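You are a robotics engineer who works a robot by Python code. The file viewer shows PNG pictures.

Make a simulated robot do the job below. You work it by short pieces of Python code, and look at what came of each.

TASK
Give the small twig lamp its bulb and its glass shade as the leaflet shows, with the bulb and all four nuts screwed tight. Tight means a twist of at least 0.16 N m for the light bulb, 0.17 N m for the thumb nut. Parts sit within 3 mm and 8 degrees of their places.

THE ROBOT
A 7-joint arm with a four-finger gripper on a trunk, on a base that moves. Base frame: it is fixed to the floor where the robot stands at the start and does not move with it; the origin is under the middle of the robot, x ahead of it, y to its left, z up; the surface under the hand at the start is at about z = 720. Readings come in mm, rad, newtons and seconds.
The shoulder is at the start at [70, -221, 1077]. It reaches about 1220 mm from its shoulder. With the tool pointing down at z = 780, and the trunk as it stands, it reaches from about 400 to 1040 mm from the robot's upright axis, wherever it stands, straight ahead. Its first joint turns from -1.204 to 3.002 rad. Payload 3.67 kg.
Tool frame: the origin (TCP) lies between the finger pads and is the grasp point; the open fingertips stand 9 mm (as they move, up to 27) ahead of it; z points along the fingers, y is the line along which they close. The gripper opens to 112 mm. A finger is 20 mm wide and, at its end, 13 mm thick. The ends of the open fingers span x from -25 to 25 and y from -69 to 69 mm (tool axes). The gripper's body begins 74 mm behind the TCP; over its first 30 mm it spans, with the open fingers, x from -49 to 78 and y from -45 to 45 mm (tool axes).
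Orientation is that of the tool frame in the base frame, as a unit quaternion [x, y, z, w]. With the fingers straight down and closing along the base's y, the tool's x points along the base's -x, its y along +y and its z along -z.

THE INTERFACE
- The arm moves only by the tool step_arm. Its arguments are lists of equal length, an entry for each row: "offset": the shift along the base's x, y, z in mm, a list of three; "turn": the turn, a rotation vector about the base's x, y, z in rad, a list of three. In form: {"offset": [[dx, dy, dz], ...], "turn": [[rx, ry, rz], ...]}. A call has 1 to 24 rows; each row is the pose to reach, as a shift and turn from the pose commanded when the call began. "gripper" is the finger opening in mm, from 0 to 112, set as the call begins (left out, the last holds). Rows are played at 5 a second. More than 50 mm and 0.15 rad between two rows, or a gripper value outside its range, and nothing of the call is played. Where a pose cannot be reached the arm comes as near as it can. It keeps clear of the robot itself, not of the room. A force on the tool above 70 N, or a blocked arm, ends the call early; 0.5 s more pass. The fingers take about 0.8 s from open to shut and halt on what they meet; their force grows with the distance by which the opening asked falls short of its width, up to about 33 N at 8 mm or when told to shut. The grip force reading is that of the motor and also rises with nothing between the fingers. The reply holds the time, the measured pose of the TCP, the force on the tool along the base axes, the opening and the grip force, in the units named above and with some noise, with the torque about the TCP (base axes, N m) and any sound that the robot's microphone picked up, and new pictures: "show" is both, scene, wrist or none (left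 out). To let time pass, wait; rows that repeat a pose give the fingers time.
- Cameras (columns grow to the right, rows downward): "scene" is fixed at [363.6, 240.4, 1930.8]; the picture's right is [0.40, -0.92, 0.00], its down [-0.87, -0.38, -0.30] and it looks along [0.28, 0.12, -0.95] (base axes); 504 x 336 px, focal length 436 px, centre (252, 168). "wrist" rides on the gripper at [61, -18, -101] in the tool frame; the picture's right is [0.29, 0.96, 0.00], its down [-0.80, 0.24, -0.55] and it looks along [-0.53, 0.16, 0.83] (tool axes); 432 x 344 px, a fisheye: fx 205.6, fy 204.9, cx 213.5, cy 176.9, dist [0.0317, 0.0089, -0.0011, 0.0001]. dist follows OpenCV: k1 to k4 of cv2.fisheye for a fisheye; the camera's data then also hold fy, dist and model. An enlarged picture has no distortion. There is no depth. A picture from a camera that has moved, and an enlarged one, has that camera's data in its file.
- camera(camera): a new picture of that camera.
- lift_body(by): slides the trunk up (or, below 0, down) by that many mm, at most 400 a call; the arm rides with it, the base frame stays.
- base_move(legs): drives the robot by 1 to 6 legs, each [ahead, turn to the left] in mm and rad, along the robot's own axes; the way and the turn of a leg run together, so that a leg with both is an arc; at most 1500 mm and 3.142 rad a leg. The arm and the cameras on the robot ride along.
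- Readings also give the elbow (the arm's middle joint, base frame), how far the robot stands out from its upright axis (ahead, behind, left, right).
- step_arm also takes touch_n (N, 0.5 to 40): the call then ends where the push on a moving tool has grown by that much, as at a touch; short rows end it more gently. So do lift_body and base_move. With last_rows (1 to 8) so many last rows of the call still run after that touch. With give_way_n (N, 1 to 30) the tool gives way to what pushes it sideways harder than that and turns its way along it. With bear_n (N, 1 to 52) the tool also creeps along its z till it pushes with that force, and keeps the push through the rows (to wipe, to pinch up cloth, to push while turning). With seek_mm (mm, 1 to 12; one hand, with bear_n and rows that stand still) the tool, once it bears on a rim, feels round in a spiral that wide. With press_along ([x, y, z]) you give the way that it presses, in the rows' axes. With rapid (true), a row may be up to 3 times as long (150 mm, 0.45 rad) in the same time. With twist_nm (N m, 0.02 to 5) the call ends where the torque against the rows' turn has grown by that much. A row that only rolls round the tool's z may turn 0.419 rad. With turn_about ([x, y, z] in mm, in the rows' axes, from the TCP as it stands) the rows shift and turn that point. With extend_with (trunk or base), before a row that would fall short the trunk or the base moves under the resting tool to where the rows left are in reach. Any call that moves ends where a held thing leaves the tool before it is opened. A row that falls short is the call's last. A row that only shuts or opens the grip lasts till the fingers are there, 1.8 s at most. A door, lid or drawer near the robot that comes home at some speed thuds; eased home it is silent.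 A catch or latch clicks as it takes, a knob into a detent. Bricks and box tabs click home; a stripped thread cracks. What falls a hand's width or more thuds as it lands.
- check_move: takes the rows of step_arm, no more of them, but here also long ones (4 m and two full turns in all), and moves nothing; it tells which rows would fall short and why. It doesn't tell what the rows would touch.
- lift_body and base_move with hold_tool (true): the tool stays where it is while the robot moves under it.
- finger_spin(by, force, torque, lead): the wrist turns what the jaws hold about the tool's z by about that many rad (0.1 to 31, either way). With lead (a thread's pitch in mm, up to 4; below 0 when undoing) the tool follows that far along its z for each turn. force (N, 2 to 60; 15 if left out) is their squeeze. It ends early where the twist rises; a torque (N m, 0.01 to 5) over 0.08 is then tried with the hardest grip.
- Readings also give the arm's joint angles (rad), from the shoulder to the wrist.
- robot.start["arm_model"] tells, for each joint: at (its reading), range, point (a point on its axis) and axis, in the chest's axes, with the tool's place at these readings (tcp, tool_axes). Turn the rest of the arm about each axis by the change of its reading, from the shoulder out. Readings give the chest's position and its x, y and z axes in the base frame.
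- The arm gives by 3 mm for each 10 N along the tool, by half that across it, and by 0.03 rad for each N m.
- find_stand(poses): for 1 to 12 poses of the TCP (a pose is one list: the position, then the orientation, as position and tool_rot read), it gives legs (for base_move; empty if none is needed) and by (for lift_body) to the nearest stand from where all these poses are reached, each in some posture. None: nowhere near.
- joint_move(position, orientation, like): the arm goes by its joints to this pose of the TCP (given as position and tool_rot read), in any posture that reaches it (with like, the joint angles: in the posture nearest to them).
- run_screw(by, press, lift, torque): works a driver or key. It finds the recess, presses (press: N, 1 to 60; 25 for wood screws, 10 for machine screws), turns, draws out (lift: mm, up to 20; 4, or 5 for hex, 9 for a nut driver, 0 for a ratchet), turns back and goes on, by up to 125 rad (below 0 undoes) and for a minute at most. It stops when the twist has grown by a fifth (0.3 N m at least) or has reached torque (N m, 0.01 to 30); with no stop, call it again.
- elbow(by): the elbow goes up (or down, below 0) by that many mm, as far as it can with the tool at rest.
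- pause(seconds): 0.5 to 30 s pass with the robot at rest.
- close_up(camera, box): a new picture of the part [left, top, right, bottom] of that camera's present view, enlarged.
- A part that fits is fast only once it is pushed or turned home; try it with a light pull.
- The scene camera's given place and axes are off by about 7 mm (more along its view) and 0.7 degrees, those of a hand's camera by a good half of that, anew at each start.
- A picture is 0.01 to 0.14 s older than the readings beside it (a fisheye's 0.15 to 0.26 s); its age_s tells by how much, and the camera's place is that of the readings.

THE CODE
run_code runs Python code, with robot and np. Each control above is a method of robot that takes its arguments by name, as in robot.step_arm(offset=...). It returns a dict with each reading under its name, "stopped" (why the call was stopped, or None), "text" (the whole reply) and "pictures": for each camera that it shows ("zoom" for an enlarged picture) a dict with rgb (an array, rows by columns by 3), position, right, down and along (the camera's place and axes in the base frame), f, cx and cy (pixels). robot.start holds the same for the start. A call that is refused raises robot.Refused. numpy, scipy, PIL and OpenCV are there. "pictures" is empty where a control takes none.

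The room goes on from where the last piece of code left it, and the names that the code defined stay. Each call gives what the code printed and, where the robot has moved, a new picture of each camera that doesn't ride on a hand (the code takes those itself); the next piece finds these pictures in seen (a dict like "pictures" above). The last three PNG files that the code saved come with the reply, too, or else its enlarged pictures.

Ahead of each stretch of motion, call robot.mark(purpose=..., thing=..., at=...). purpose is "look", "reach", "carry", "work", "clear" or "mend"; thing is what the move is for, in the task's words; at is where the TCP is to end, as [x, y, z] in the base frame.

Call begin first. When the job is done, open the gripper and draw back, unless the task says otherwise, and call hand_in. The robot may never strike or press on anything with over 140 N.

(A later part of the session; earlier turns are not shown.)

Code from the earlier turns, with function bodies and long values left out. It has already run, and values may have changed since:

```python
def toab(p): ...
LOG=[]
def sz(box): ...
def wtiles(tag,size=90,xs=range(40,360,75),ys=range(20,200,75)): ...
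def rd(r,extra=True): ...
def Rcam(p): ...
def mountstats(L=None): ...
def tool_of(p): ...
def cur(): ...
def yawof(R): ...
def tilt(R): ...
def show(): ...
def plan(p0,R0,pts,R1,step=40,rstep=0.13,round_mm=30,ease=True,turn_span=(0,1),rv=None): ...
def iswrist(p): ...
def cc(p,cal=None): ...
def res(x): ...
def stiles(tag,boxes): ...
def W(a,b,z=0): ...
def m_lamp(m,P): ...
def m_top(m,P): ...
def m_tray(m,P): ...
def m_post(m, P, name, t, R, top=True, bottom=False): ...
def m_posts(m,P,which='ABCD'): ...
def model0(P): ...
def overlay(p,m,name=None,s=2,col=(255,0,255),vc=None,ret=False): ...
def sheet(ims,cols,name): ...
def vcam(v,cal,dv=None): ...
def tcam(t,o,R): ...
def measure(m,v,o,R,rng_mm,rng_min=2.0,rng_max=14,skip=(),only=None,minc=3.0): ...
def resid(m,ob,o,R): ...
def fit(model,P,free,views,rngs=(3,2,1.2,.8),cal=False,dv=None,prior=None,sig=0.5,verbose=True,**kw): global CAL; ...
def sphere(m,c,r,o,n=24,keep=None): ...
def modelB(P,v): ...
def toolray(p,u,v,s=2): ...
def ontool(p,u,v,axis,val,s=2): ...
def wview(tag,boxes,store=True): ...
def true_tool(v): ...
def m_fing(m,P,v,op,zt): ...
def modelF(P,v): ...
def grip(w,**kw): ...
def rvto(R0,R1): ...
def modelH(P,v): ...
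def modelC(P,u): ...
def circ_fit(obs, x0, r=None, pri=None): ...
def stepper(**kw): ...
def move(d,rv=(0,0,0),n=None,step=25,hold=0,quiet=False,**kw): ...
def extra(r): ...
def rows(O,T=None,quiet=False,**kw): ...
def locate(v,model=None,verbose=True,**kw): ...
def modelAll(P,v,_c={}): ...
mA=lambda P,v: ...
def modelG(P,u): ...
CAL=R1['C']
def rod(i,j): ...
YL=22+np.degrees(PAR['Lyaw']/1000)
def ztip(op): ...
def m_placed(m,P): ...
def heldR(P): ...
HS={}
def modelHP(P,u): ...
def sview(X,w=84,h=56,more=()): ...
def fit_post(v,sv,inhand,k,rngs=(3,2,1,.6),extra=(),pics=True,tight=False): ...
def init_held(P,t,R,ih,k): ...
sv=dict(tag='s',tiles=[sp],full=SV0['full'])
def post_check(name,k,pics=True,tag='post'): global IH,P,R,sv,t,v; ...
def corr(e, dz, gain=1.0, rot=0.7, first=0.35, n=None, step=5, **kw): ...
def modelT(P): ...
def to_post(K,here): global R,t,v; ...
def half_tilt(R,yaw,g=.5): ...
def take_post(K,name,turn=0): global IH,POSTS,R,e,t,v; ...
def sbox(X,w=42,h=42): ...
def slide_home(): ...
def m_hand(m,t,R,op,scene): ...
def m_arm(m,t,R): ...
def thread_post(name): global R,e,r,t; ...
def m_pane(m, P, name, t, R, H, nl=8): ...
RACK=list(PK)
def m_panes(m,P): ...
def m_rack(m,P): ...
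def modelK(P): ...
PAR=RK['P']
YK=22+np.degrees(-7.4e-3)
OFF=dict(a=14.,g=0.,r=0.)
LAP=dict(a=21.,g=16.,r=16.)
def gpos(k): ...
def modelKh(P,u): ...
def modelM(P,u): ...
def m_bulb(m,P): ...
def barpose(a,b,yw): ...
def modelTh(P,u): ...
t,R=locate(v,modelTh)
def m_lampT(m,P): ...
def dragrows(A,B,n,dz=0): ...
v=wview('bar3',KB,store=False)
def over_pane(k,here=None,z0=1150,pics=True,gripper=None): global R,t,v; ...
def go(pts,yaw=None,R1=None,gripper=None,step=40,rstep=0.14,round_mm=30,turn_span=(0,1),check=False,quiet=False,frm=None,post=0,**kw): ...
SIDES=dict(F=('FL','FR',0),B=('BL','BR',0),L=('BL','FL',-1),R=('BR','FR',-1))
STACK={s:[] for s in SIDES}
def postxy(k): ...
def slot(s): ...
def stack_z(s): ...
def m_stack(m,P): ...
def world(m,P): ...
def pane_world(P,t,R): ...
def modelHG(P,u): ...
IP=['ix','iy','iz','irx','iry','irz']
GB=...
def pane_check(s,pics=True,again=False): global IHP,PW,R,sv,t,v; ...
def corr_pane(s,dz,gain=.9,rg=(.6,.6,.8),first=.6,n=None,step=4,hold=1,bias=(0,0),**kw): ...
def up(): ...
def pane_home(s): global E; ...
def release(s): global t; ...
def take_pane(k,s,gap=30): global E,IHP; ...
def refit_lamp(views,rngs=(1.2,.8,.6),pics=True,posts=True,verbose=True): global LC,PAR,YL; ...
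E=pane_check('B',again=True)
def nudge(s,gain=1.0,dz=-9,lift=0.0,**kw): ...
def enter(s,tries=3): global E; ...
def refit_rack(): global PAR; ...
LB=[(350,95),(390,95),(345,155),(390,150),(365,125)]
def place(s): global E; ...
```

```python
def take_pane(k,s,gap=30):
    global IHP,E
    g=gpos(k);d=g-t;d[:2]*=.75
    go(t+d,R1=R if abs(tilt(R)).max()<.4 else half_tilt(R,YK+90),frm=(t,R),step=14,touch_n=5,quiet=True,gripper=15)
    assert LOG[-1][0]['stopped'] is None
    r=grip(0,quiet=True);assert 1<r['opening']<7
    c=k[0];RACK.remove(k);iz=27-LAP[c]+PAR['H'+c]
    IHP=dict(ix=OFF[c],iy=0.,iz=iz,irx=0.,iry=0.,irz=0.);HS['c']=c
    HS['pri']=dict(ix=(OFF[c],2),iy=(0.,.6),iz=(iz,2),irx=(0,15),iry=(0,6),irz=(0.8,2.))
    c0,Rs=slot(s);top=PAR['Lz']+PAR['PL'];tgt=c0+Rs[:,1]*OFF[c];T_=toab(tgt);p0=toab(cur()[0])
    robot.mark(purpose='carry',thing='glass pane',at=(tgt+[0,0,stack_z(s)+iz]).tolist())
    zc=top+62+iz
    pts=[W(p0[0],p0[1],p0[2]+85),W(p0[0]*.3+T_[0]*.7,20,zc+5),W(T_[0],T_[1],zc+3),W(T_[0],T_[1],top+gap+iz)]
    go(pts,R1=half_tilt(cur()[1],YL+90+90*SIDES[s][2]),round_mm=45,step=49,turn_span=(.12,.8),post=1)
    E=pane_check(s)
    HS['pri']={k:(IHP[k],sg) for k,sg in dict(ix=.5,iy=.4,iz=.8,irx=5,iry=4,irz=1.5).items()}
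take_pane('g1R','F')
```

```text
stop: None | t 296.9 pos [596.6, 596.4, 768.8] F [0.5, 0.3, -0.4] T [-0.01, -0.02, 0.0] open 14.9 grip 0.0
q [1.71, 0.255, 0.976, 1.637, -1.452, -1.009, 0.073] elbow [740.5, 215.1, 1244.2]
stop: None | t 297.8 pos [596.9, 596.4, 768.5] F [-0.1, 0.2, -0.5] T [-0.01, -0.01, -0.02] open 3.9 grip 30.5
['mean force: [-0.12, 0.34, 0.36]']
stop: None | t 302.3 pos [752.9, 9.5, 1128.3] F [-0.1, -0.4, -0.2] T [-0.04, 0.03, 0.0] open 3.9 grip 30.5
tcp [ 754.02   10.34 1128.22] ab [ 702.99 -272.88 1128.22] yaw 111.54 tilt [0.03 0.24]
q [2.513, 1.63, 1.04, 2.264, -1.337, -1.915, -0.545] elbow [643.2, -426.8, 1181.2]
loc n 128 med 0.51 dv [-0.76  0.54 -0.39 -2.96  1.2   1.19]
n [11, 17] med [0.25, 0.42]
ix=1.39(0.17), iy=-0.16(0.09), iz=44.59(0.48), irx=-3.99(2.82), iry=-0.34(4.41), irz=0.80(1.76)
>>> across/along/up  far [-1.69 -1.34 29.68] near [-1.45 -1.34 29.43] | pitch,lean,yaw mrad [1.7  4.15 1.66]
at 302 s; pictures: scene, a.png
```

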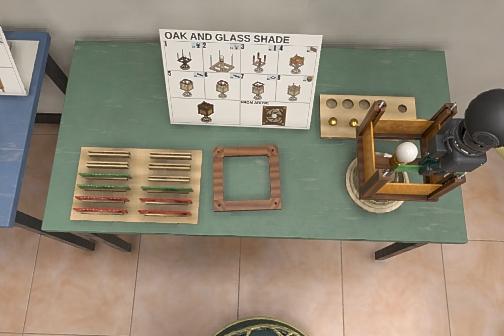

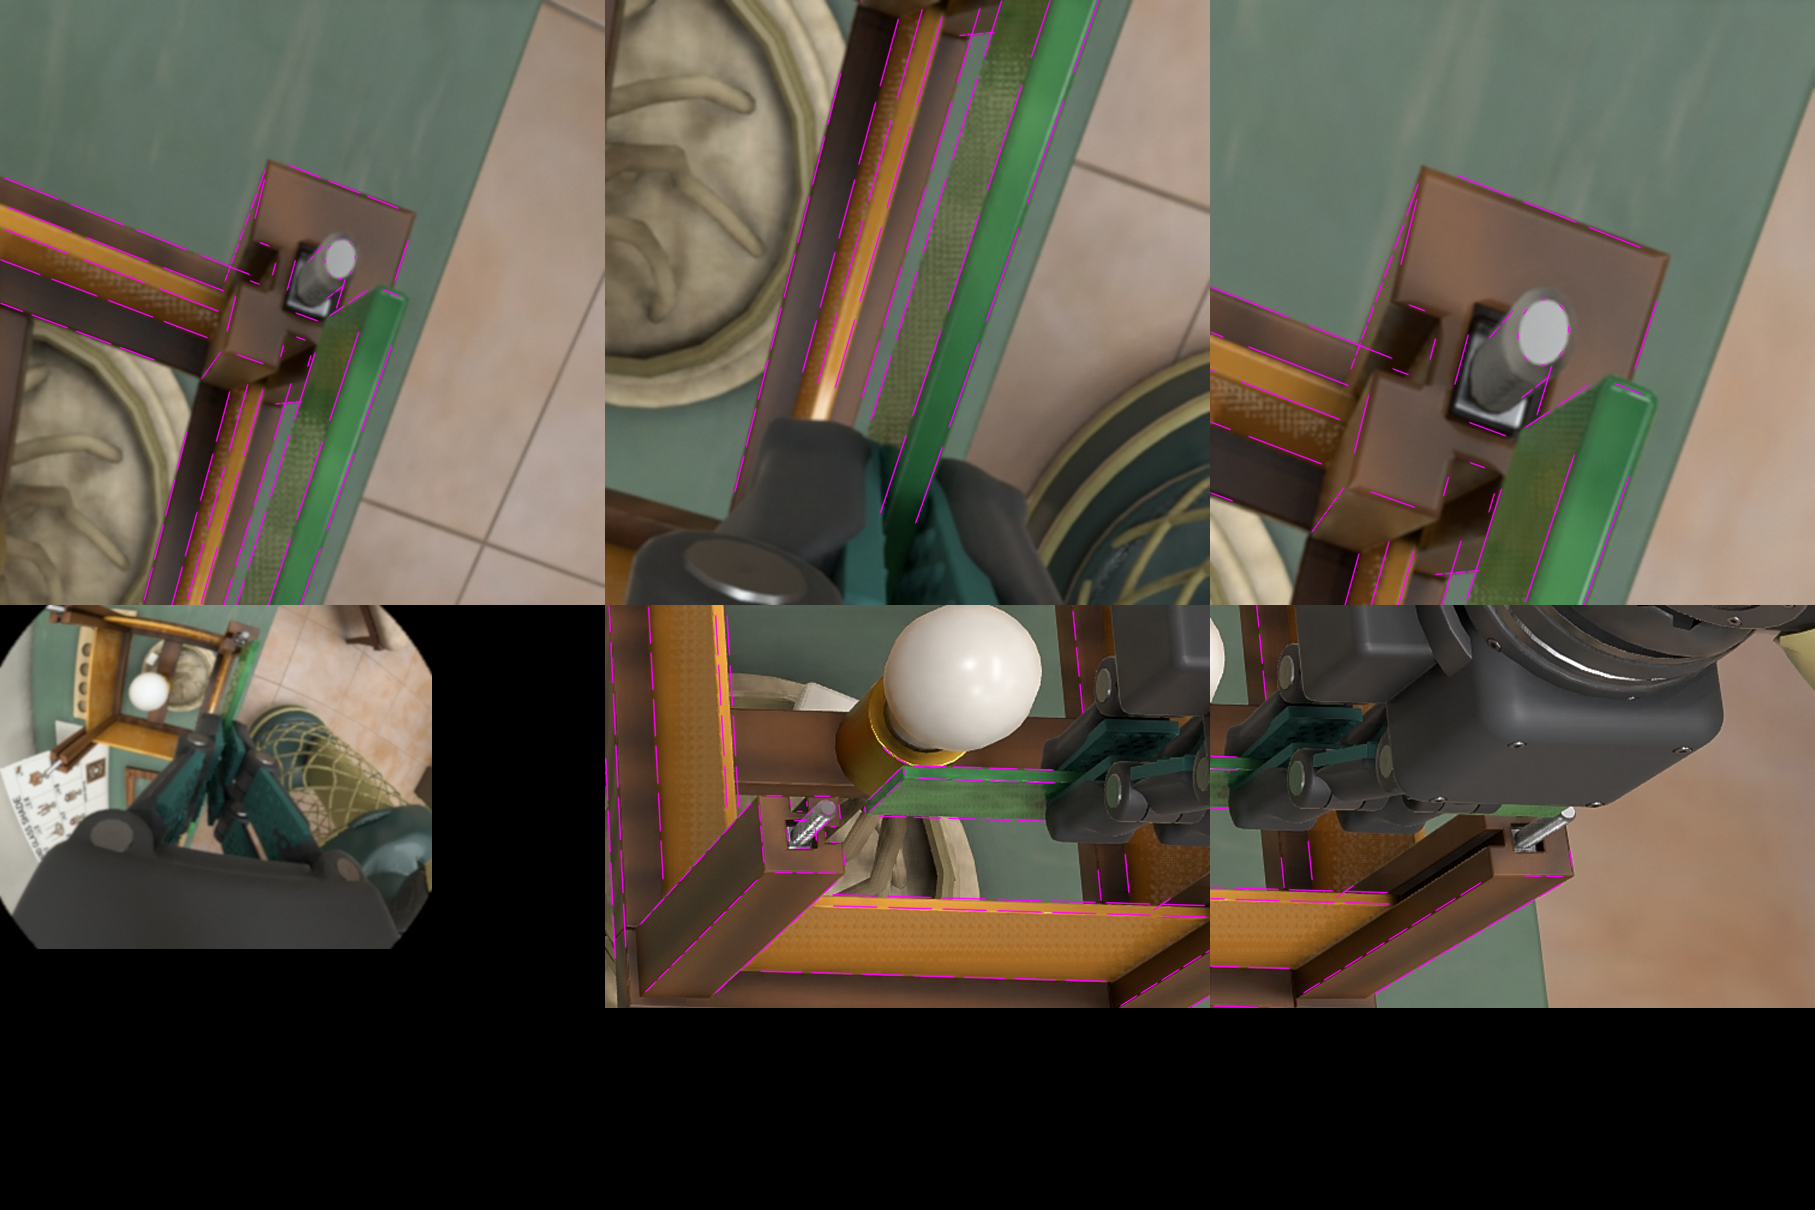

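```python
GB[-1]=[215,20,265,70]
g_=place('F')
```

```text
cmd [1.1  0.94 0.  ] -18.4303069174332 [0. 0. 0.]
stop: None | t 303.5 pos [754.7, 10.8, 1112.4] F [-0.8, 0.3, 0.2] T [0.01, 0.02, -0.02] open 3.9 grip 30.2
loc n 118 med 0.55 dv [ 0.53  0.68 -1.17 -1.48  0.85 -1.3 ]
n [10, 18] med [1.65, 0.49]
ix=1.37(0.12), iy=-0.22(0.09), iz=44.89(0.36), irx=0.90(2.73), iry=-0.68(3.28), irz=0.50(1.30)
>>> across/along/up  far [ 0.08 -0.65 12.59] near [ 0.34 -0.65 12.37] | pitch,lean,yaw mrad [1.47 1.22 1.82]
cmd [-0.19  0.58  0.  ] -8.87405140215651 [-0. -0.  0.]
stop: None | t 304.7 pos [752.7, 10.4, 1104.0] F [-0.4, -0.1, -0.8] T [0.04, -0.01, 0.02] open 3.9 grip 30.8
loc n 109 med 0.5 dv [ 0.57  1.15  0.78 -1.06 -1.22 -0.55]
n [9, 16] med [0.71, 0.46]
ix=1.61(0.13), iy=0.04(0.08), iz=45.70(0.38), irx=-1.64(2.45), iry=-0.37(3.39), irz=-0.31(1.29)
>>> across/along/up  far [-0.49 -0.92  3.99] near [-0.11 -0.91  3.8 ] | pitch,lean,yaw mrad [1.28 2.03 2.64]
cmd [0.26 0.78 0.  ] 0
stop: None | t 307.5 pos [752.8, 11.7, 1091.8] F [1.0, -0.2, -0.7] T [-0.02, -0.04, 0.04] open 3.9 grip 31.4
loc n 100 med 0.63 dv [-0.95  0.49 -1.01 -1.84 -1.35 -0.28]
n [10, 14] med [0.4, 0.41]
ix=1.48(0.14), iy=-0.05(0.08), iz=45.05(0.38), irx=-2.88(2.44), iry=-0.70(3.58), irz=0.37(1.31)
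>>> across/along/up  far [-1.21  0.8  -7.72] near [-0.85  0.8  -7.87] | pitch,lean,yaw mrad [1.03 2.68 2.48]
stop: stopped in row 14: the force on the tool changed by as much as was asked; the commanded pose now lies on the row's line, as far along as the tool got | t 311.3 pos [753.2, 11.0, 1028.5] F [-0.3, 0.2, 1.9] T [0.0, -0.04, 0.01] open 3.9 grip 30.9
["stopped in row 14: the force on the tool changed by as much as was asked; the commanded pose now lies on the row's line, as far along as the tool got"]
q [2.414, 1.696, 0.93, 2.314, -1.506, -1.78, -0.576] [623.4, -439.7, 1147.0]
loc n 50 med 0.83 dv [-0.86  1.28  1.31 -5.72  0.23 -0.43]
n [5, 5] med [0.77, 0.27]
ix=1.39(0.50), iy=-0.02(0.14), iz=45.57(0.45), irx=-0.80(3.92), iry=0.62(3.97), irz=0.36(1.40)
>>> across/along/up  far [ -0.31   0.85 -69.3 ] near [ -0.11   0.85 -68.86] | pitch,lean,yaw mrad [-3.    4.21  1.36]
gap under the pane [np.float64(-0.7), np.float64(-0.26)]
at 311 s; pictures: scene, a.png
```

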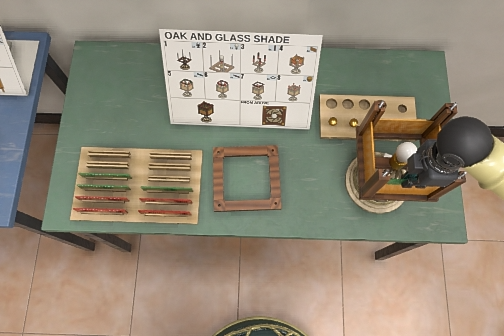

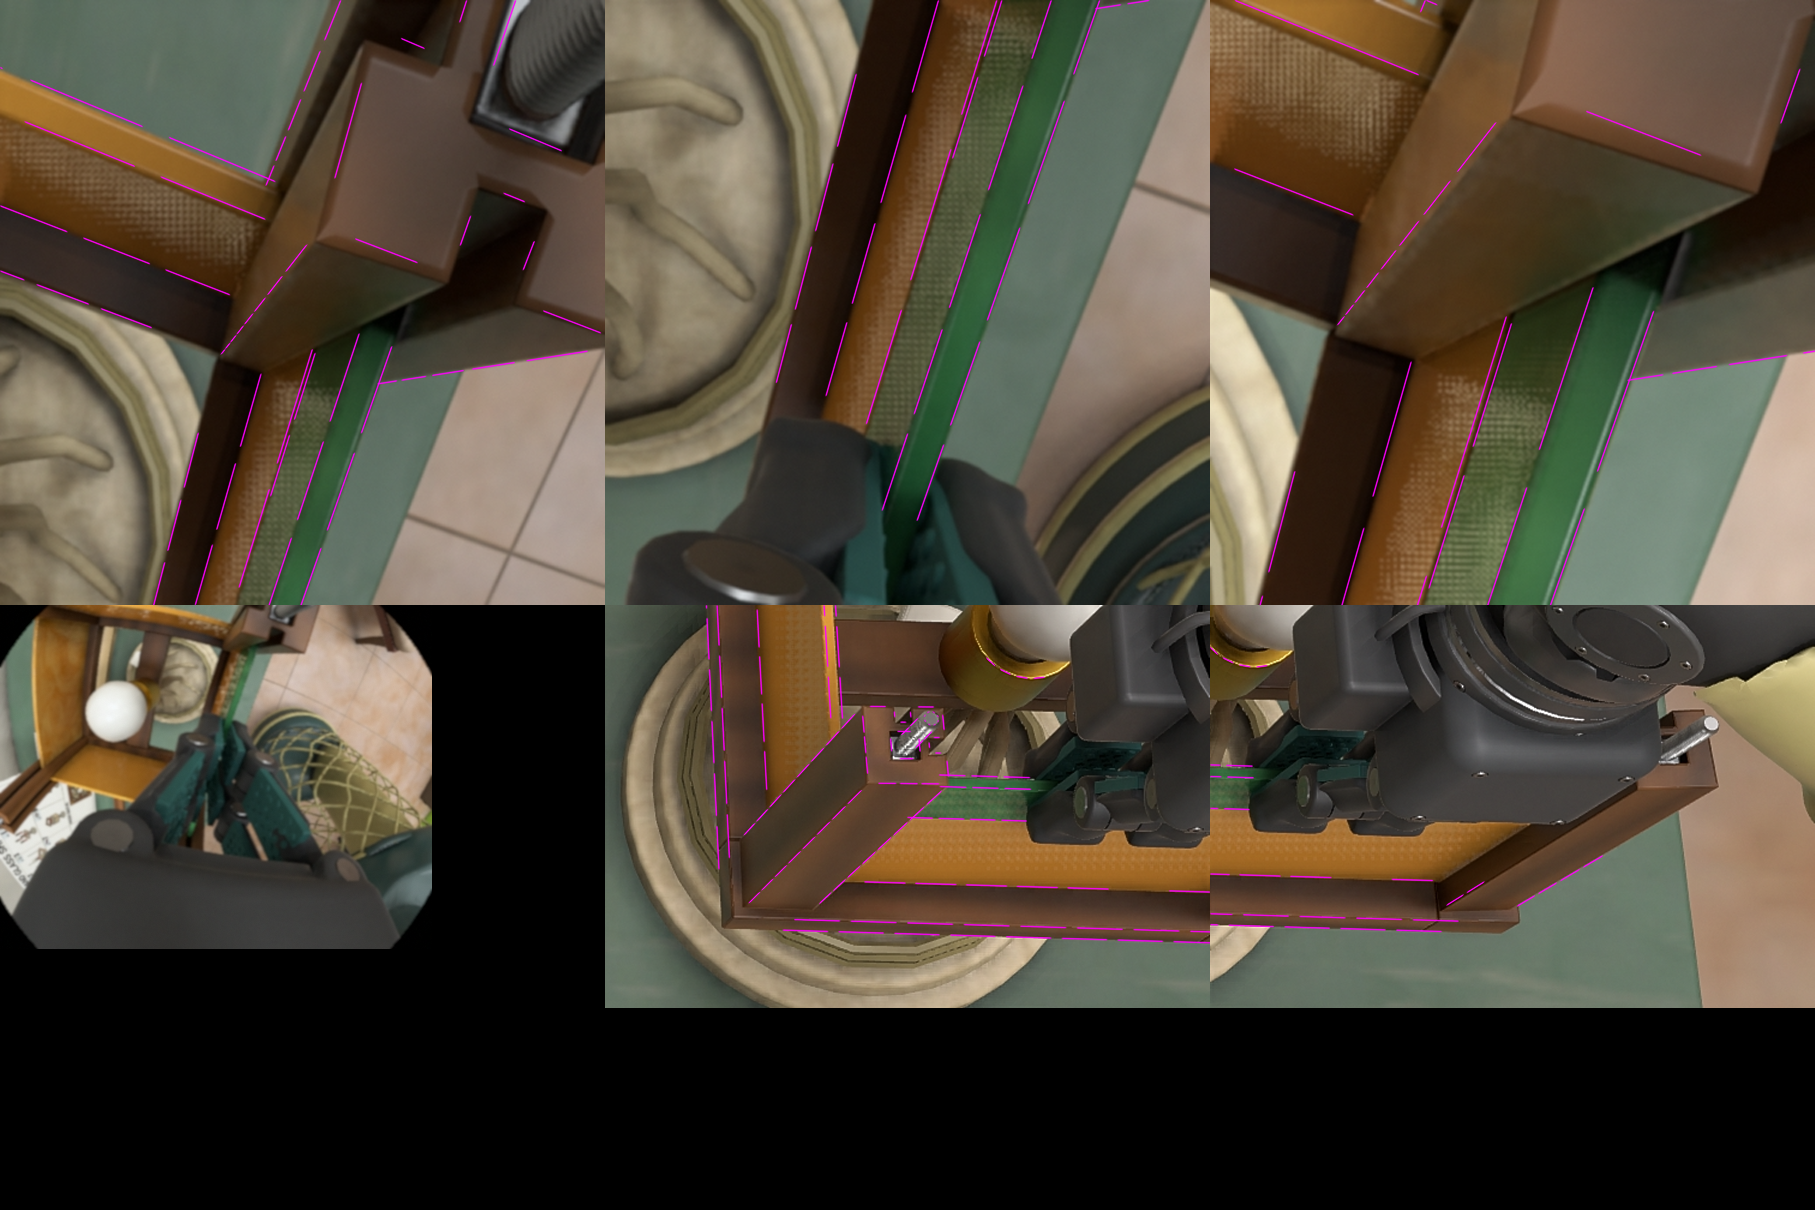

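```python
_wv=wview
def wview(tag,boxes,store=True):
    v=_wv(tag,boxes,store)
    if tag=='g': v['mask']=gripmask(v['full'],2);v['mask'][:107]=False;v['mask'][:118,236:]=False
    return v
def cycle(prev,k,s,lamp=False):
    global g_
    release(prev);over_pane(k,t,pics=False)
    assert np.linalg.norm((gpos(k)-t)[:2])<7
    if lamp: refit_lamp([stiles('lamp4',LB)],pics=False)
    take_pane(k,s)
    assert max(abs(E['far'][0]),abs(E['near'][0]),abs(E['far'][1]))<8
cycle('F','g2R','B')
```

```text
stop: None | t 311.8 pos [753.7, 13.2, 1028.5] F [-0.3, 0.2, -0.3] T [0.02, -0.02, -0.02] open 21.9 grip 0.0
['mean force: [0.24, 0.34, 0.65]']
stop: None | t 316.7 pos [563.7, 586.5, 799.5] F [0.1, 0.4, 0.2] T [0.01, 0.01, 0.0] open 21.9 grip 0.0
tcp [564.08 586.92 799.76] ab [742.87 332.88 799.76] yaw 111.6 tilt [0.21 0.2 ]
q [1.765, 0.25, 0.981, 1.726, -1.45, -1.014, 0.154] elbow [736.5, 216.5, 1269.5]
n 41 med 0.38 dv [-1.06  0.85 -0.16  0.27  0.58 -0.01] | true [742.16 334.11 799.63] yaw 111.6 tilt [0.18 0.21]
grasp point - tcp [  1.34  -4.72 -31.13]
stop: None | t 318.4 pos [567.5, 581.2, 767.4] F [0.2, -0.2, -0.3] T [-0.01, 0.04, 0.01] open 14.8 grip 0.0
q [1.73, 0.246, 0.955, 1.71, -1.482, -0.984, 0.159] elbow [738.7, 217.9, 1252.2]
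stop: None | t 318.9 pos [567.3, 580.9, 767.3] F [-0.8, -1.2, 0.2] T [-0.02, 0.07, 0.06] open 4.1 grip 30.3
['mean force: [-1.1, -0.89, 0.88]']
stop: None | t 323.4 pos [904.3, 66.1, 1129.6] F [0.4, 0.8, -0.2] T [0.03, 0.02, 0.0] open 4.1 grip 31.0
tcp [ 903.72   68.31 1130.22] ab [ 863.5  -275.2  1130.22] yaw 111.55 tilt [0.09 0.17]
q [2.41, 1.384, 0.956, 1.894, -1.37, -1.728, -0.752] elbow [693.6, -358.3, 1270.2]
loc n 127 med 0.35 dv [ 0.02  0.09 -0.6  -2.3  -0.99  0.15]
n [13, 16] med [0.15, 0.23]
ix=0.62(0.11), iy=-0.04(0.09), iz=43.78(0.36), irx=-4.54(2.33), iry=-0.04(4.84), irz=0.73(1.69)
>>> across/along/up  far [ 0.54 -2.48 32.08] near [-0.79 -2.47 32.12] | pitch,lean,yaw mrad [-0.29  1.92 -9.23]
at 323 s; pictures: scene, a.png
```

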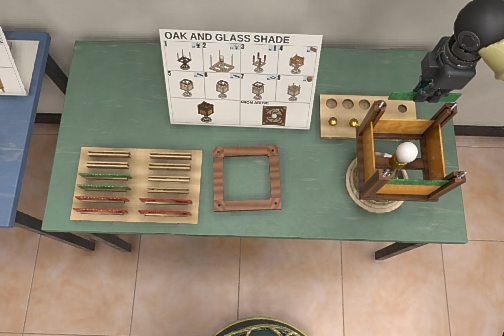

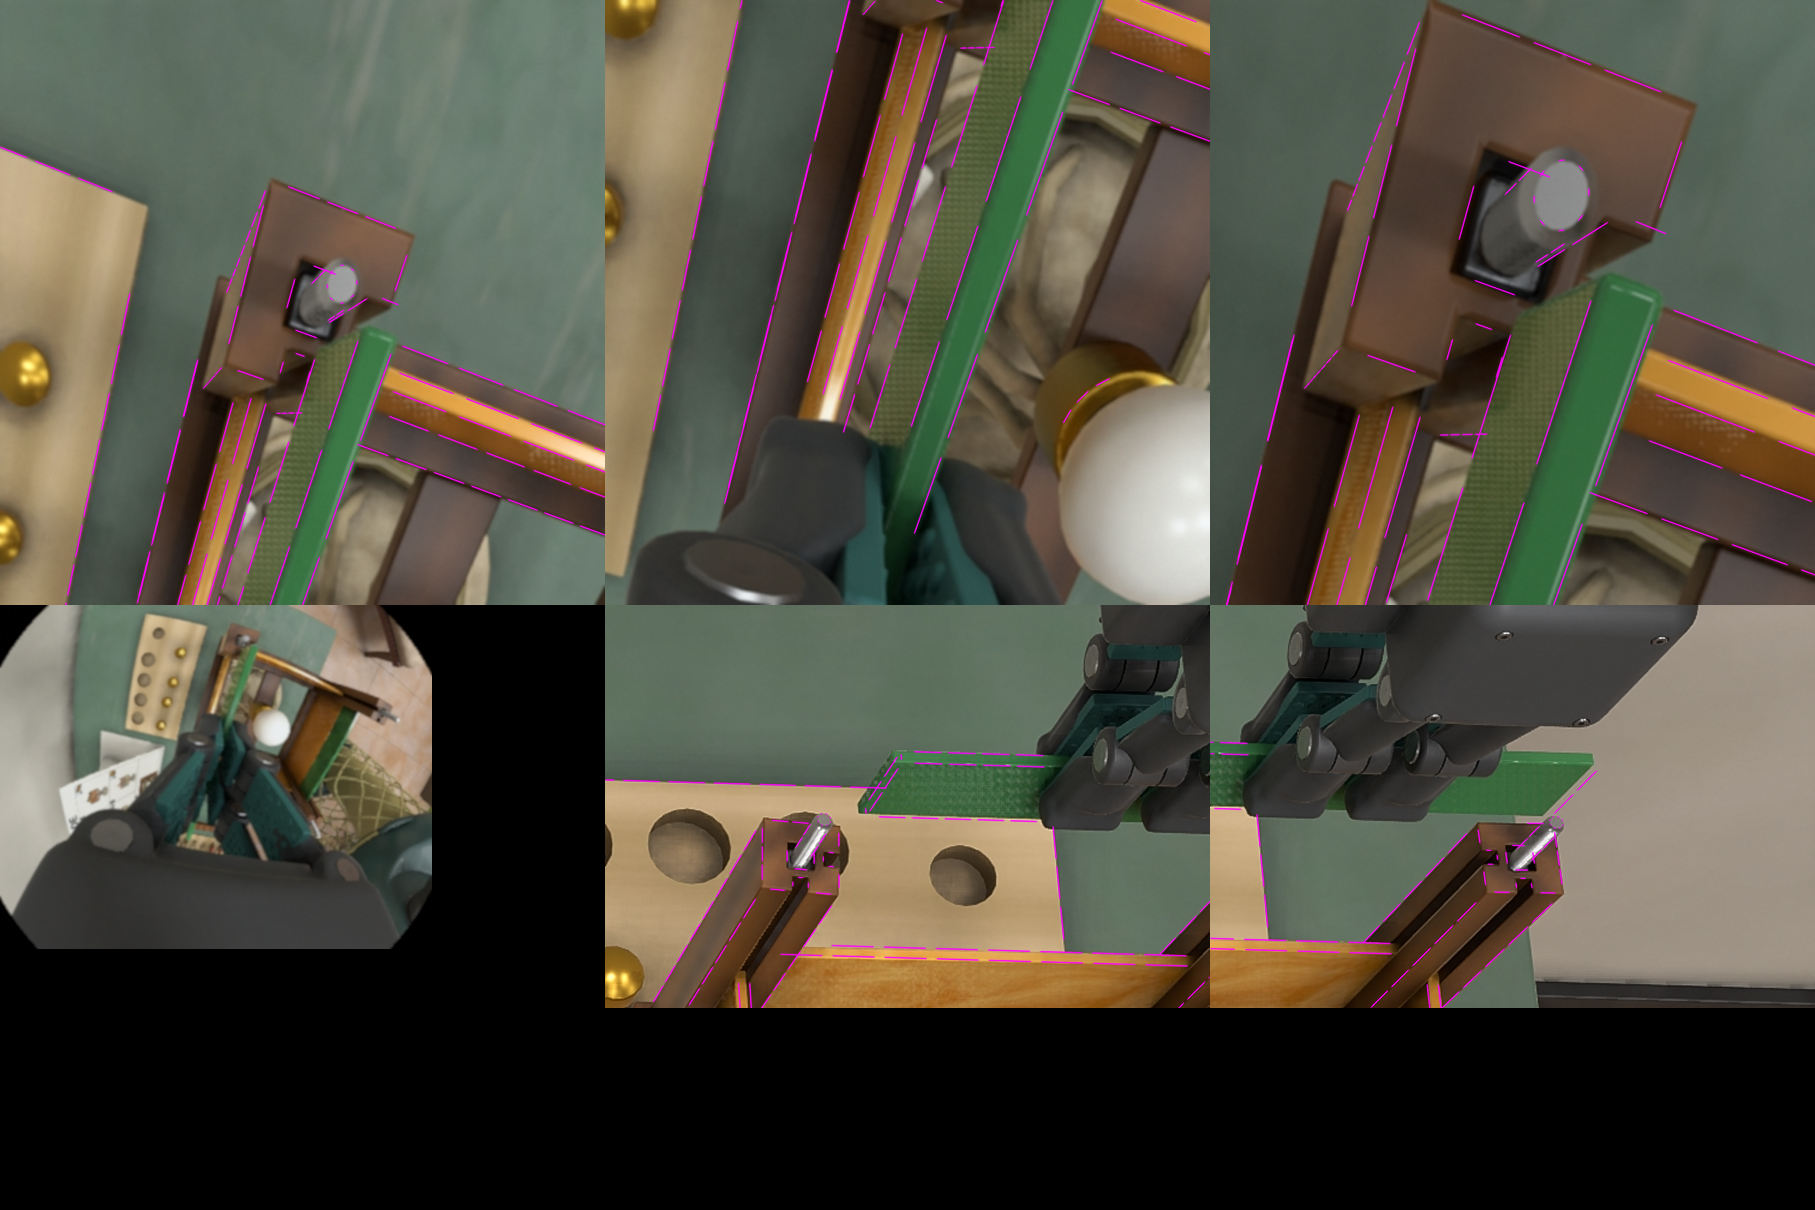

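```python
def pane_check(s,pics=True,again=False):
    global t,R,v,sv,IHP,PW
    c=HS['c'];v=wview('g',GB,store=False);t,R=true_tool(v);HS.update(t=t,R=R)
    Q=dict(PAR);Q.update(IHP)
    F0=fit(lambda P,u:modelHG(P,u),Q,[],[v],rngs=(2.5,1.5,1,.6),dv=(1.2,2.5),verbose=False,skip=['held','stF','stB','stL','stR']);v['dv']=F0['D'][0];t,R=true_tool(v);HS.update(t=t,R=R)
    b,Rh=pane_world(Q,t,R);sv=sview(b+Rh[:,1]*60+[0,0,5],more=[b-Rh[:,1]*60+[0,0,5]])
    best=None
    for dx,dz in ([(0,0)] if again else [(dx,dz) for dx in(-4.5,-3,-1.5,0,1.5,3,4.5) for dz in(-1.5,1.5)]):
        Q2=dict(Q);Q2['ix']+=dx;Q2['iz']+=dz;pri=dict(HS['pri'])
        if not again: pri['ix']=(Q2['ix'],3)
        F_=fit(modelHG,Q2,IP,[v,sv],rngs=(1.,.6) if again else (1.5,1,.6),only=['held'],prior=pri,verbose=False)
        sc=sum(np.sum(1/(1+(a/.8)**2)) for a in F_['rs'])
        if best is None or sc>best[0]: best=(sc,F_)
    F_=best[1];IHP={k:F_['P'][k] for k in IP};b,Rh=pane_world(F_['P'],t,R);PW=(b,Rh)
    print('loc n',len(F0['rs'][0]),'med',np.median(abs(F0['rs'][0])).round(2),'| held n',[len(a) for a in F_['rs']],'score',round(best[0],1),np.array(list(IHP.values())))
    c0,Rs=slot(s);top=PAR['Lz']+PAR['PL'];E={}
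    for nm,sg in(('far',1),('near',-1)): E[nm]=Rs.T@(b+sg*Rh[:,1]*PAR['Gl']-c0-sg*Rs[:,1]*PAR['Gl']-[0,0,top])
    rv=Rs.T@rvto(Rs,Rh)
    print('>>> across/along/up  far',E['far'],'near',E['near'],'| pitch,lean,yaw mrad',1000*rv)
    if pics:
        ims=[overlay(x,F_['m'][0],s=1.2,ret=True,vc=tcam(x,*vcam(v,CAL,v['dv']))) for x in (v['tiles'][0],v['tiles'][-1])]+[overlay(x,F_['m'][1],s=1.1,ret=True) for x in sv['tiles']]
        sheet(ims,2,'a.png')
    return E
IHP.update(ix=0.);HS['pri']=dict(ix=(0,2),iy=(0.,.6),iz=(45,2),irx=(0,15),iry=(0,6),irz=(0.8,2.))
E=pane_check('B');HS['pri']={k:(IHP[k],sg) for k,sg in dict(ix=.5,iy=.4,iz=.8,irx=5,iry=4,irz=1.5).items()}
```

```text
loc n 127 med 0.38 | held n [9, 20] score 21.0 [-1.96 -0.03 43.65 -4.23 -2.09  0.45]
>>> across/along/up  far [ 0.49  0.09 32.34] near [-0.77  0.09 32.09] | pitch,lean,yaw mrad [ 1.7   1.57 -8.73]
at 323 s; pictures: a.png
```

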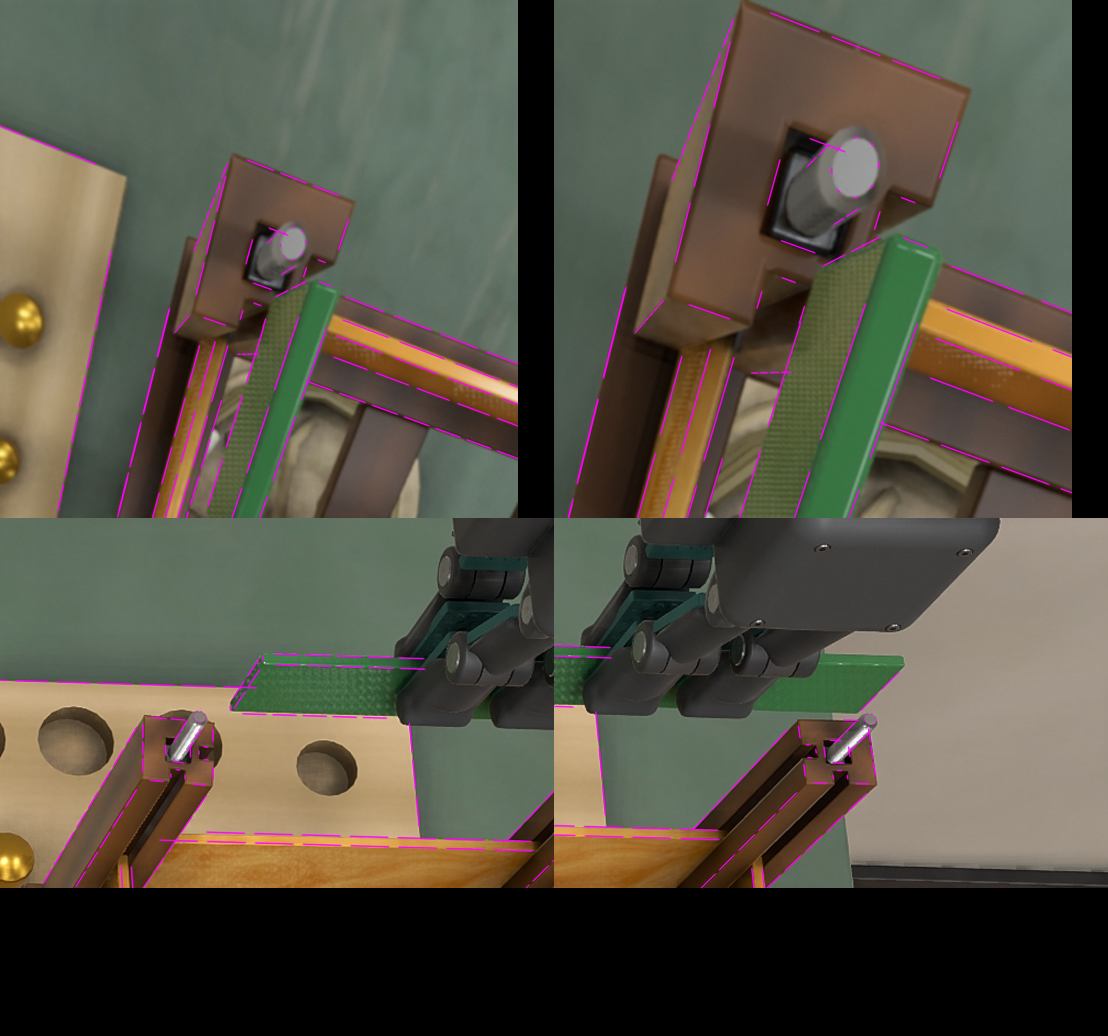

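```python
g_=place('B'); print(g_); print(STACK, RACK)
```

```text
cmd [ 0.11 -0.06  0.  ] -21.0929285020311 [0.   0.   6.99]
stop: None | t 325.0 pos [904.7, 67.4, 1109.3] F [-0.3, 0.0, -0.5] T [-0.01, 0.0, 0.0] open 4.1 grip 30.6
loc n 122 med 0.48 | held n [11, 17] score 20.7 [-2.07 -0.04 43.64 -4.34 -1.79  0.47]
>>> across/along/up  far [ 0.73  0.87 10.88] near [ 0.87  0.87 10.35] | pitch,lean,yaw mrad [3.7  1.97 0.96]
cmd [-0.72 -0.78  0.  ] -6.846701100839482 [-0. -0.  0.]
stop: None | t 325.9 pos [903.5, 67.8, 1102.8] F [0.8, -0.2, -0.9] T [-0.02, -0.01, 0.02] open 4.1 grip 30.6
loc n 115 med 0.4 | held n [10, 19] score 20.4 [-2.05 -0.04 43.86 -4.1  -0.7   0.79]
>>> across/along/up  far [0.35 0.14 3.64] near [0.47 0.14 3.2 ] | pitch,lean,yaw mrad [3.05 2.13 0.85]
cmd [-0.35 -0.    0.  ] 0
stop: stopped in row 8: the force on the tool changed by as much as was asked; the commanded pose now lies on the row's line, as far along as the tool got | t 328.0 pos [904.8, 69.5, 1095.4] F [-0.5, -0.9, 0.3] T [0.0, 0.05, -0.02] open 4.1 grip 30.4
["stopped in row 8: the force on the tool changed by as much as was asked; the commanded pose now lies on the row's line, as far along as the tool got"]
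loc n 105 med 0.27 | held n [10, 18] score 21.3 [-2.13 -0.09 43.46 -4.82 -1.33  0.93]
>>> across/along/up  far [ 1.13  1.   -1.51] near [ 0.99  1.   -2.05] | pitch,lean,yaw mrad [ 3.78  4.39 -0.96]
cmd [-1.06 -1.    0.  ] 0
stop: None | t 329.9 pos [903.5, 66.7, 1087.3] F [0.0, 0.7, 0.0] T [-0.01, -0.04, -0.07] open 4.1 grip 30.2
loc n 103 med 0.38 | held n [9, 15] score 15.0 [-2.03  0.04 44.25 -2.23 -0.34  0.04]
>>> across/along/up  far [ -0.45  -0.2  -10.1 ] near [ -0.46  -0.19 -10.47] | pitch,lean,yaw mrad [ 2.57  0.61 -0.1 ]
stop: stopped in row 14: the force on the tool changed by as much as was asked; the commanded pose now lies on the row's line, as far along as the tool got | t 333.8 pos [903.3, 66.6, 1028.8] F [0.3, -0.2, 1.1] T [-0.08, -0.01, 0.01] open 4.1 grip 30.5
["stopped in row 14: the force on the tool changed by as much as was asked; the commanded pose now lies on the row's line, as far along as the tool got"]
q [2.33, 1.417, 0.86, 1.939, -1.457, -1.573, -0.757] [692.0, -364.9, 1244.3]
loc n 94 med 0.44 | held n [7, 10] score 11.7 [-1.95 -0.11 43.33 -1.87 -1.97  0.47]
>>> across/along/up  far [  0.24  -0.34 -68.75] near [  0.56  -0.34 -69.09] | pitch,lean,yaw mrad [ 2.39 -0.03  2.24]
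gap under the pane [np.float64(-0.15), np.float64(-0.49)]
-0.15
{'F': ['a', 'g'], 'B': ['a'], 'L': ['a'], 'R': ['a']} ['g1L', 'g2L', 'r1L', 'r1R', 'r2L', 'r2R']
at 334 s; pictures: scene, a.png
```

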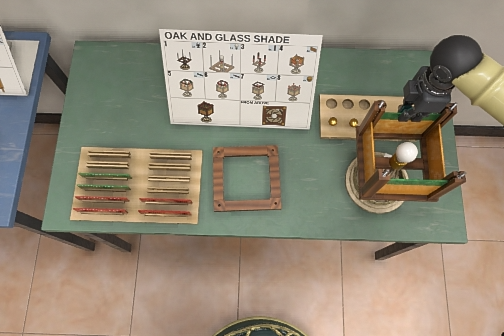

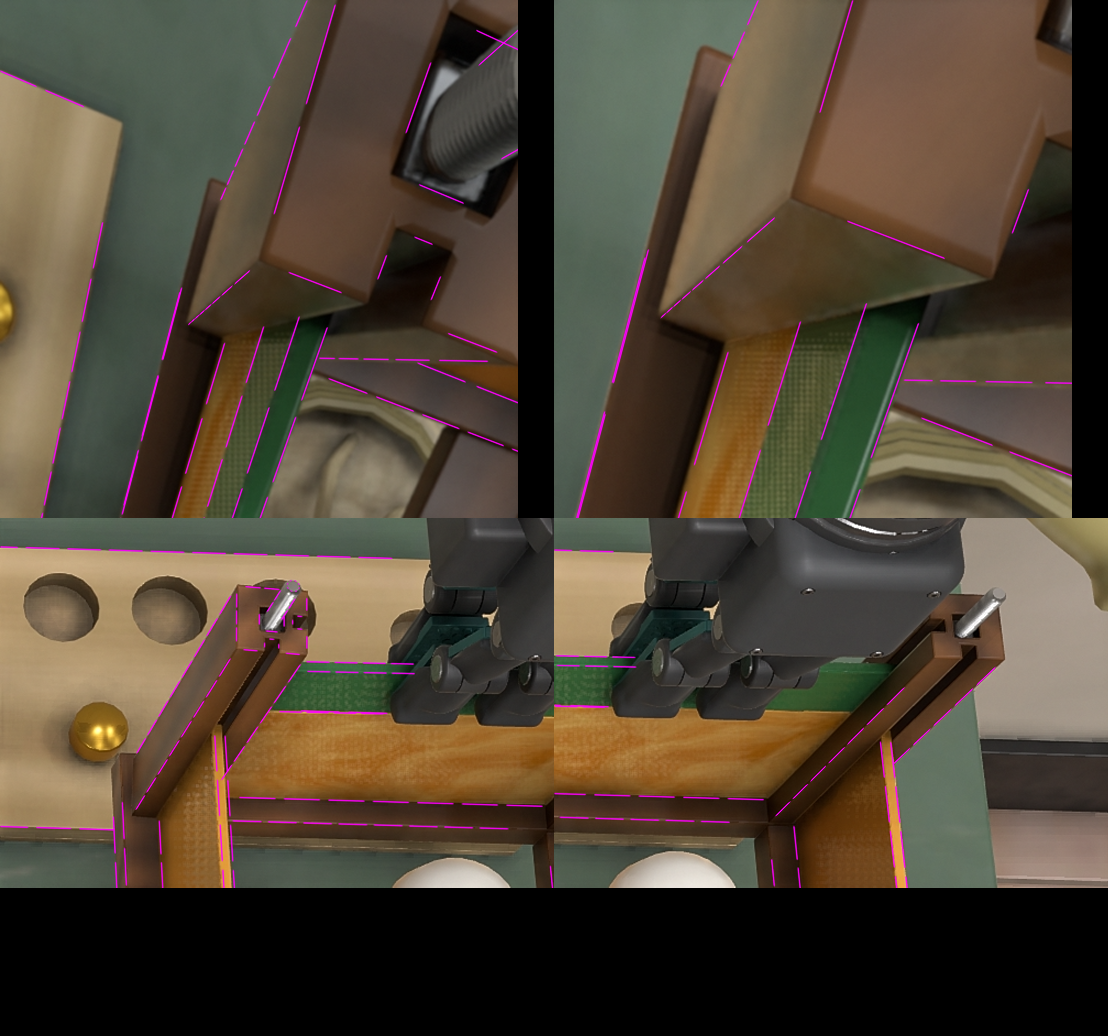

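```python
import inspect
for k in RACK: print(k,toab(gpos(k)))
cycle('B','g1L','L',lamp=True)
```

```text
g1L [778.68 509.12 768.5 ]
g2L [744.7  509.41 768.5 ]
r1L [710.71 509.72 768.5 ]
r1R [709.47 329.59 768.5 ]
r2L [676.71 509.96 768.5 ]
r2R [675.52 329.88 768.5 ]
stop: None | t 334.4 pos [903.9, 67.2, 1027.9] F [0.1, -0.1, -0.2] T [0.01, 0.02, 0.0] open 22.0 grip 0.1
['mean force: [-0.13, 0.2, 0.08]']
stop: None | t 340.1 pos [530.7, 761.5, 798.1] F [-0.7, 0.1, 0.1] T [-0.03, -0.03, 0.0] open 22.0 grip 0.1
tcp [531.55 761.87 797.61] ab [778.24 507.27 797.61] yaw 112.15 tilt [0.01 0.1 ]
q [1.684, -0.058, 1.025, 1.243, -1.258, -1.096, -0.047] elbow [639.2, 341.6, 1228.8]
n 52 med 0.45 dv [-0.63  0.84  0.4  -0.09 -0.82 -0.84] | true [778.1  508.26 797.98] yaw 112.1 tilt [0.05 0.09]
grasp point - tcp [  0.58   0.87 -29.48]
n [233] med [0.22]
La=784.13(0.06), Lb=-272.99(0.06), Lyaw=-6.26(0.61), FLda=-0.39(0.13), FLdb=0.16(0.12), FLdy=7.27(7.06), FRda=-0.19(0.12), FRdb=0.01(0.13), FRdy=58.78(7.25), BLda=-0.11(0.15), BLdb=-0.14(0.12), BLdy=-81.31(7.76), BRda=0.31(0.14), BRdb=-0.22(0.14), BRdy=11.37(9.11)
stop: None | t 341.7 pos [531.1, 765.0, 768.5] F [-0.2, 0.4, -1.2] T [0.01, -0.02, 0.01] open 15.1 grip 0.1
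q [1.649, -0.077, 1.007, 1.204, -1.267, -1.077, -0.051] elbow [632.4, 351.1, 1207.8]
stop: None | t 342.3 pos [530.7, 764.9, 768.4] F [-0.8, -0.7, -0.6] T [-0.04, 0.01, 0.06] open 4.1 grip 30.8
['mean force: [-0.4, 0.09, 0.14]']
stop: None | t 347.7 pos [798.9, 113.3, 1128.6] F [-0.1, -0.7, -0.7] T [-0.01, -0.02, -0.01] open 4.1 grip 29.8
tcp [ 799.01  115.22 1128.05] ab [ 783.99 -192.48 1128.05] yaw 21.89 tilt [ 0.19 -0.07]
q [2.676, 1.3, 0.681, 2.114, -1.264, -1.613, 1.031] elbow [687.5, -352.1, 1316.9]
loc n 115 med 0.32 | held n [14, 20] score 26.7 [ 2.74  0.16 45.96  0.52 -1.44  1.11]
>>> across/along/up  far [ 0.17 -2.91 28.09] near [ 0.21 -2.91 27.94] | pitch,lean,yaw mrad [ 1.03 -2.79  0.23]
at 348 s; pictures: scene, a.png
```

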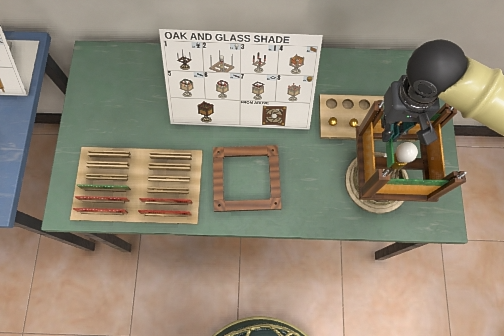

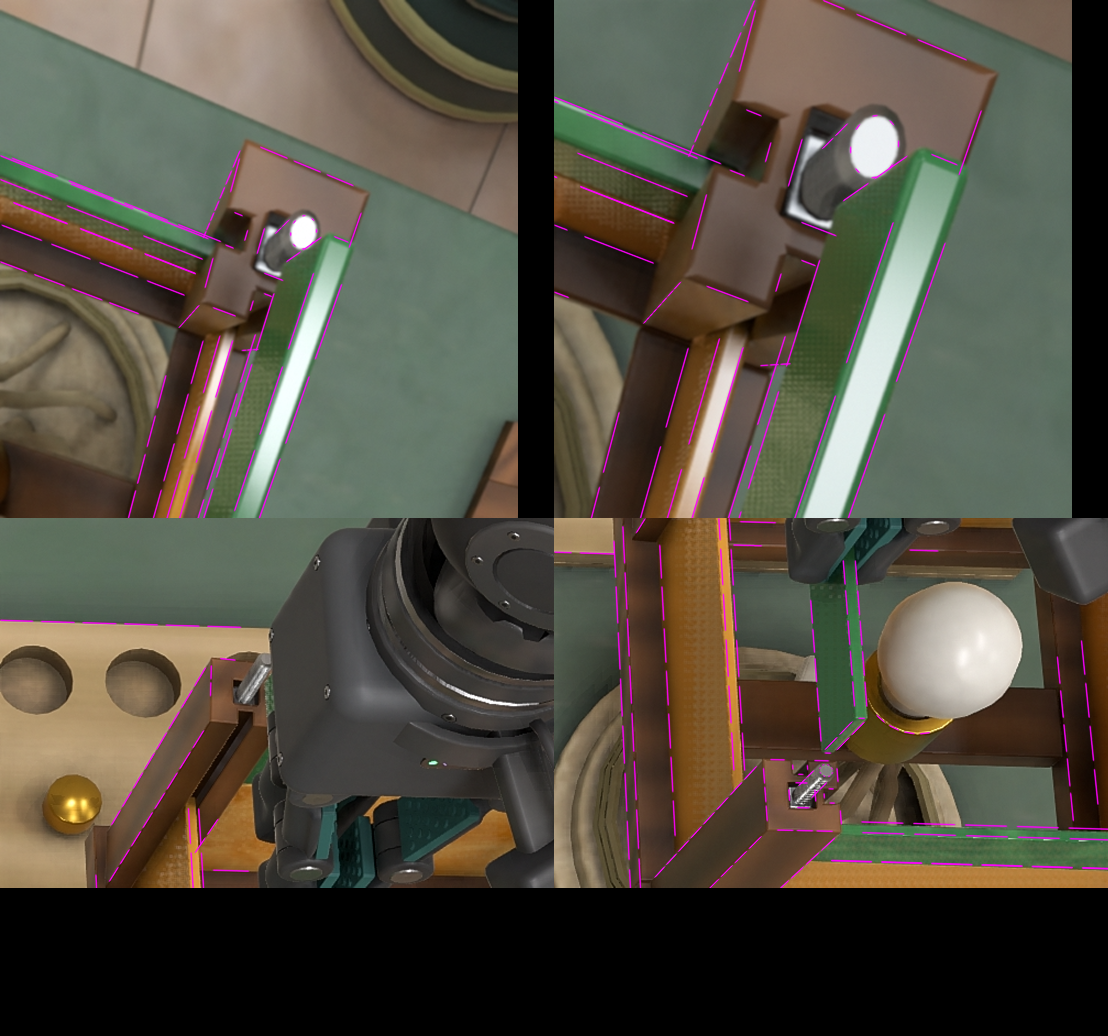

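```python
g_=place('L'); print(g_); print(STACK, RACK)
```

```text
cmd [-0.13  2.04  0.  ] -16.941620793370703 [0. 0. 0.]
stop: None | t 348.7 pos [801.1, 113.6, 1111.6] F [0.5, 0.0, -0.7] T [0.0, -0.02, -0.01] open 4.1 grip 30.1
loc n 100 med 0.44 | held n [12, 19] score 16.8 [ 2.77 -0.31 45.   -2.78 -1.13  0.86]
>>> across/along/up  far [ 0.37 -0.9  14.04] near [ 0.47 -0.9  13.96] | pitch,lean,yaw mrad [0.53 0.98 0.74]
cmd [-0.38  0.81  0.  ] -10.459340712077392 [-0. -0.  0.]
stop: None | t 349.7 pos [802.3, 115.7, 1102.2] F [0.2, 0.1, -1.1] T [-0.02, -0.01, 0.02] open 4.1 grip 30.4
loc n 90 med 0.68 | held n [11, 18] score 17.7 [ 2.77 -0.08 46.27 -4.5  -2.42  1.23]
>>> across/along/up  far [-0.49 -0.42  3.43] near [-0.42 -0.42  3.11] | pitch,lean,yaw mrad [2.18 1.93 0.45]
cmd [0.39 0.36 0.  ] 0
stop: None | t 352.1 pos [803.0, 115.8, 1090.4] F [-0.4, -0.9, -0.3] T [0.0, 0.03, -0.06] open 4.1 grip 30.1
loc n 75 med 0.52 | held n [12, 15] score 16.4 [ 2.4  -0.01 45.61 -6.71 -0.72  0.93]
>>> across/along/up  far [-0.72  0.91 -8.69] near [-0.71  0.91 -8.59] | pitch,lean,yaw mrad [-0.66  3.72  0.06]
stop: stopped in row 14: the force on the tool changed by as much as was asked; the commanded pose now lies on the row's line, as far along as the tool got | t 355.9 pos [801.5, 115.4, 1029.5] F [-0.1, -1.1, 1.6] T [-0.03, 0.07, -0.01] open 4.1 grip 29.9
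["stopped in row 14: the force on the tool changed by as much as was asked; the commanded pose now lies on the row's line, as far along as the tool got"]
q [2.58, 1.319, 0.583, 2.152, -1.391, -1.463, 1.042] [695.0, -350.2, 1298.6]
loc n 43 med 0.83 | held n [7, 7] score 7.2 [ 2.74 -0.26 45.15 -3.96 -0.93  0.85]
>>> across/along/up  far [ -0.18  -0.16 -70.63] near [ -0.16  -0.16 -70.01] | pitch,lean,yaw mrad [-4.33  4.81  0.17]
gap under the pane [np.float64(-2.03), np.float64(-1.41)]
-1.41
{'F': ['a', 'g'], 'B': ['a', 'g'], 'L': ['a'], 'R': ['a']} ['g2L', 'r1L', 'r1R', 'r2L', 'r2R']
at 356 s; pictures: scene, a.png
```

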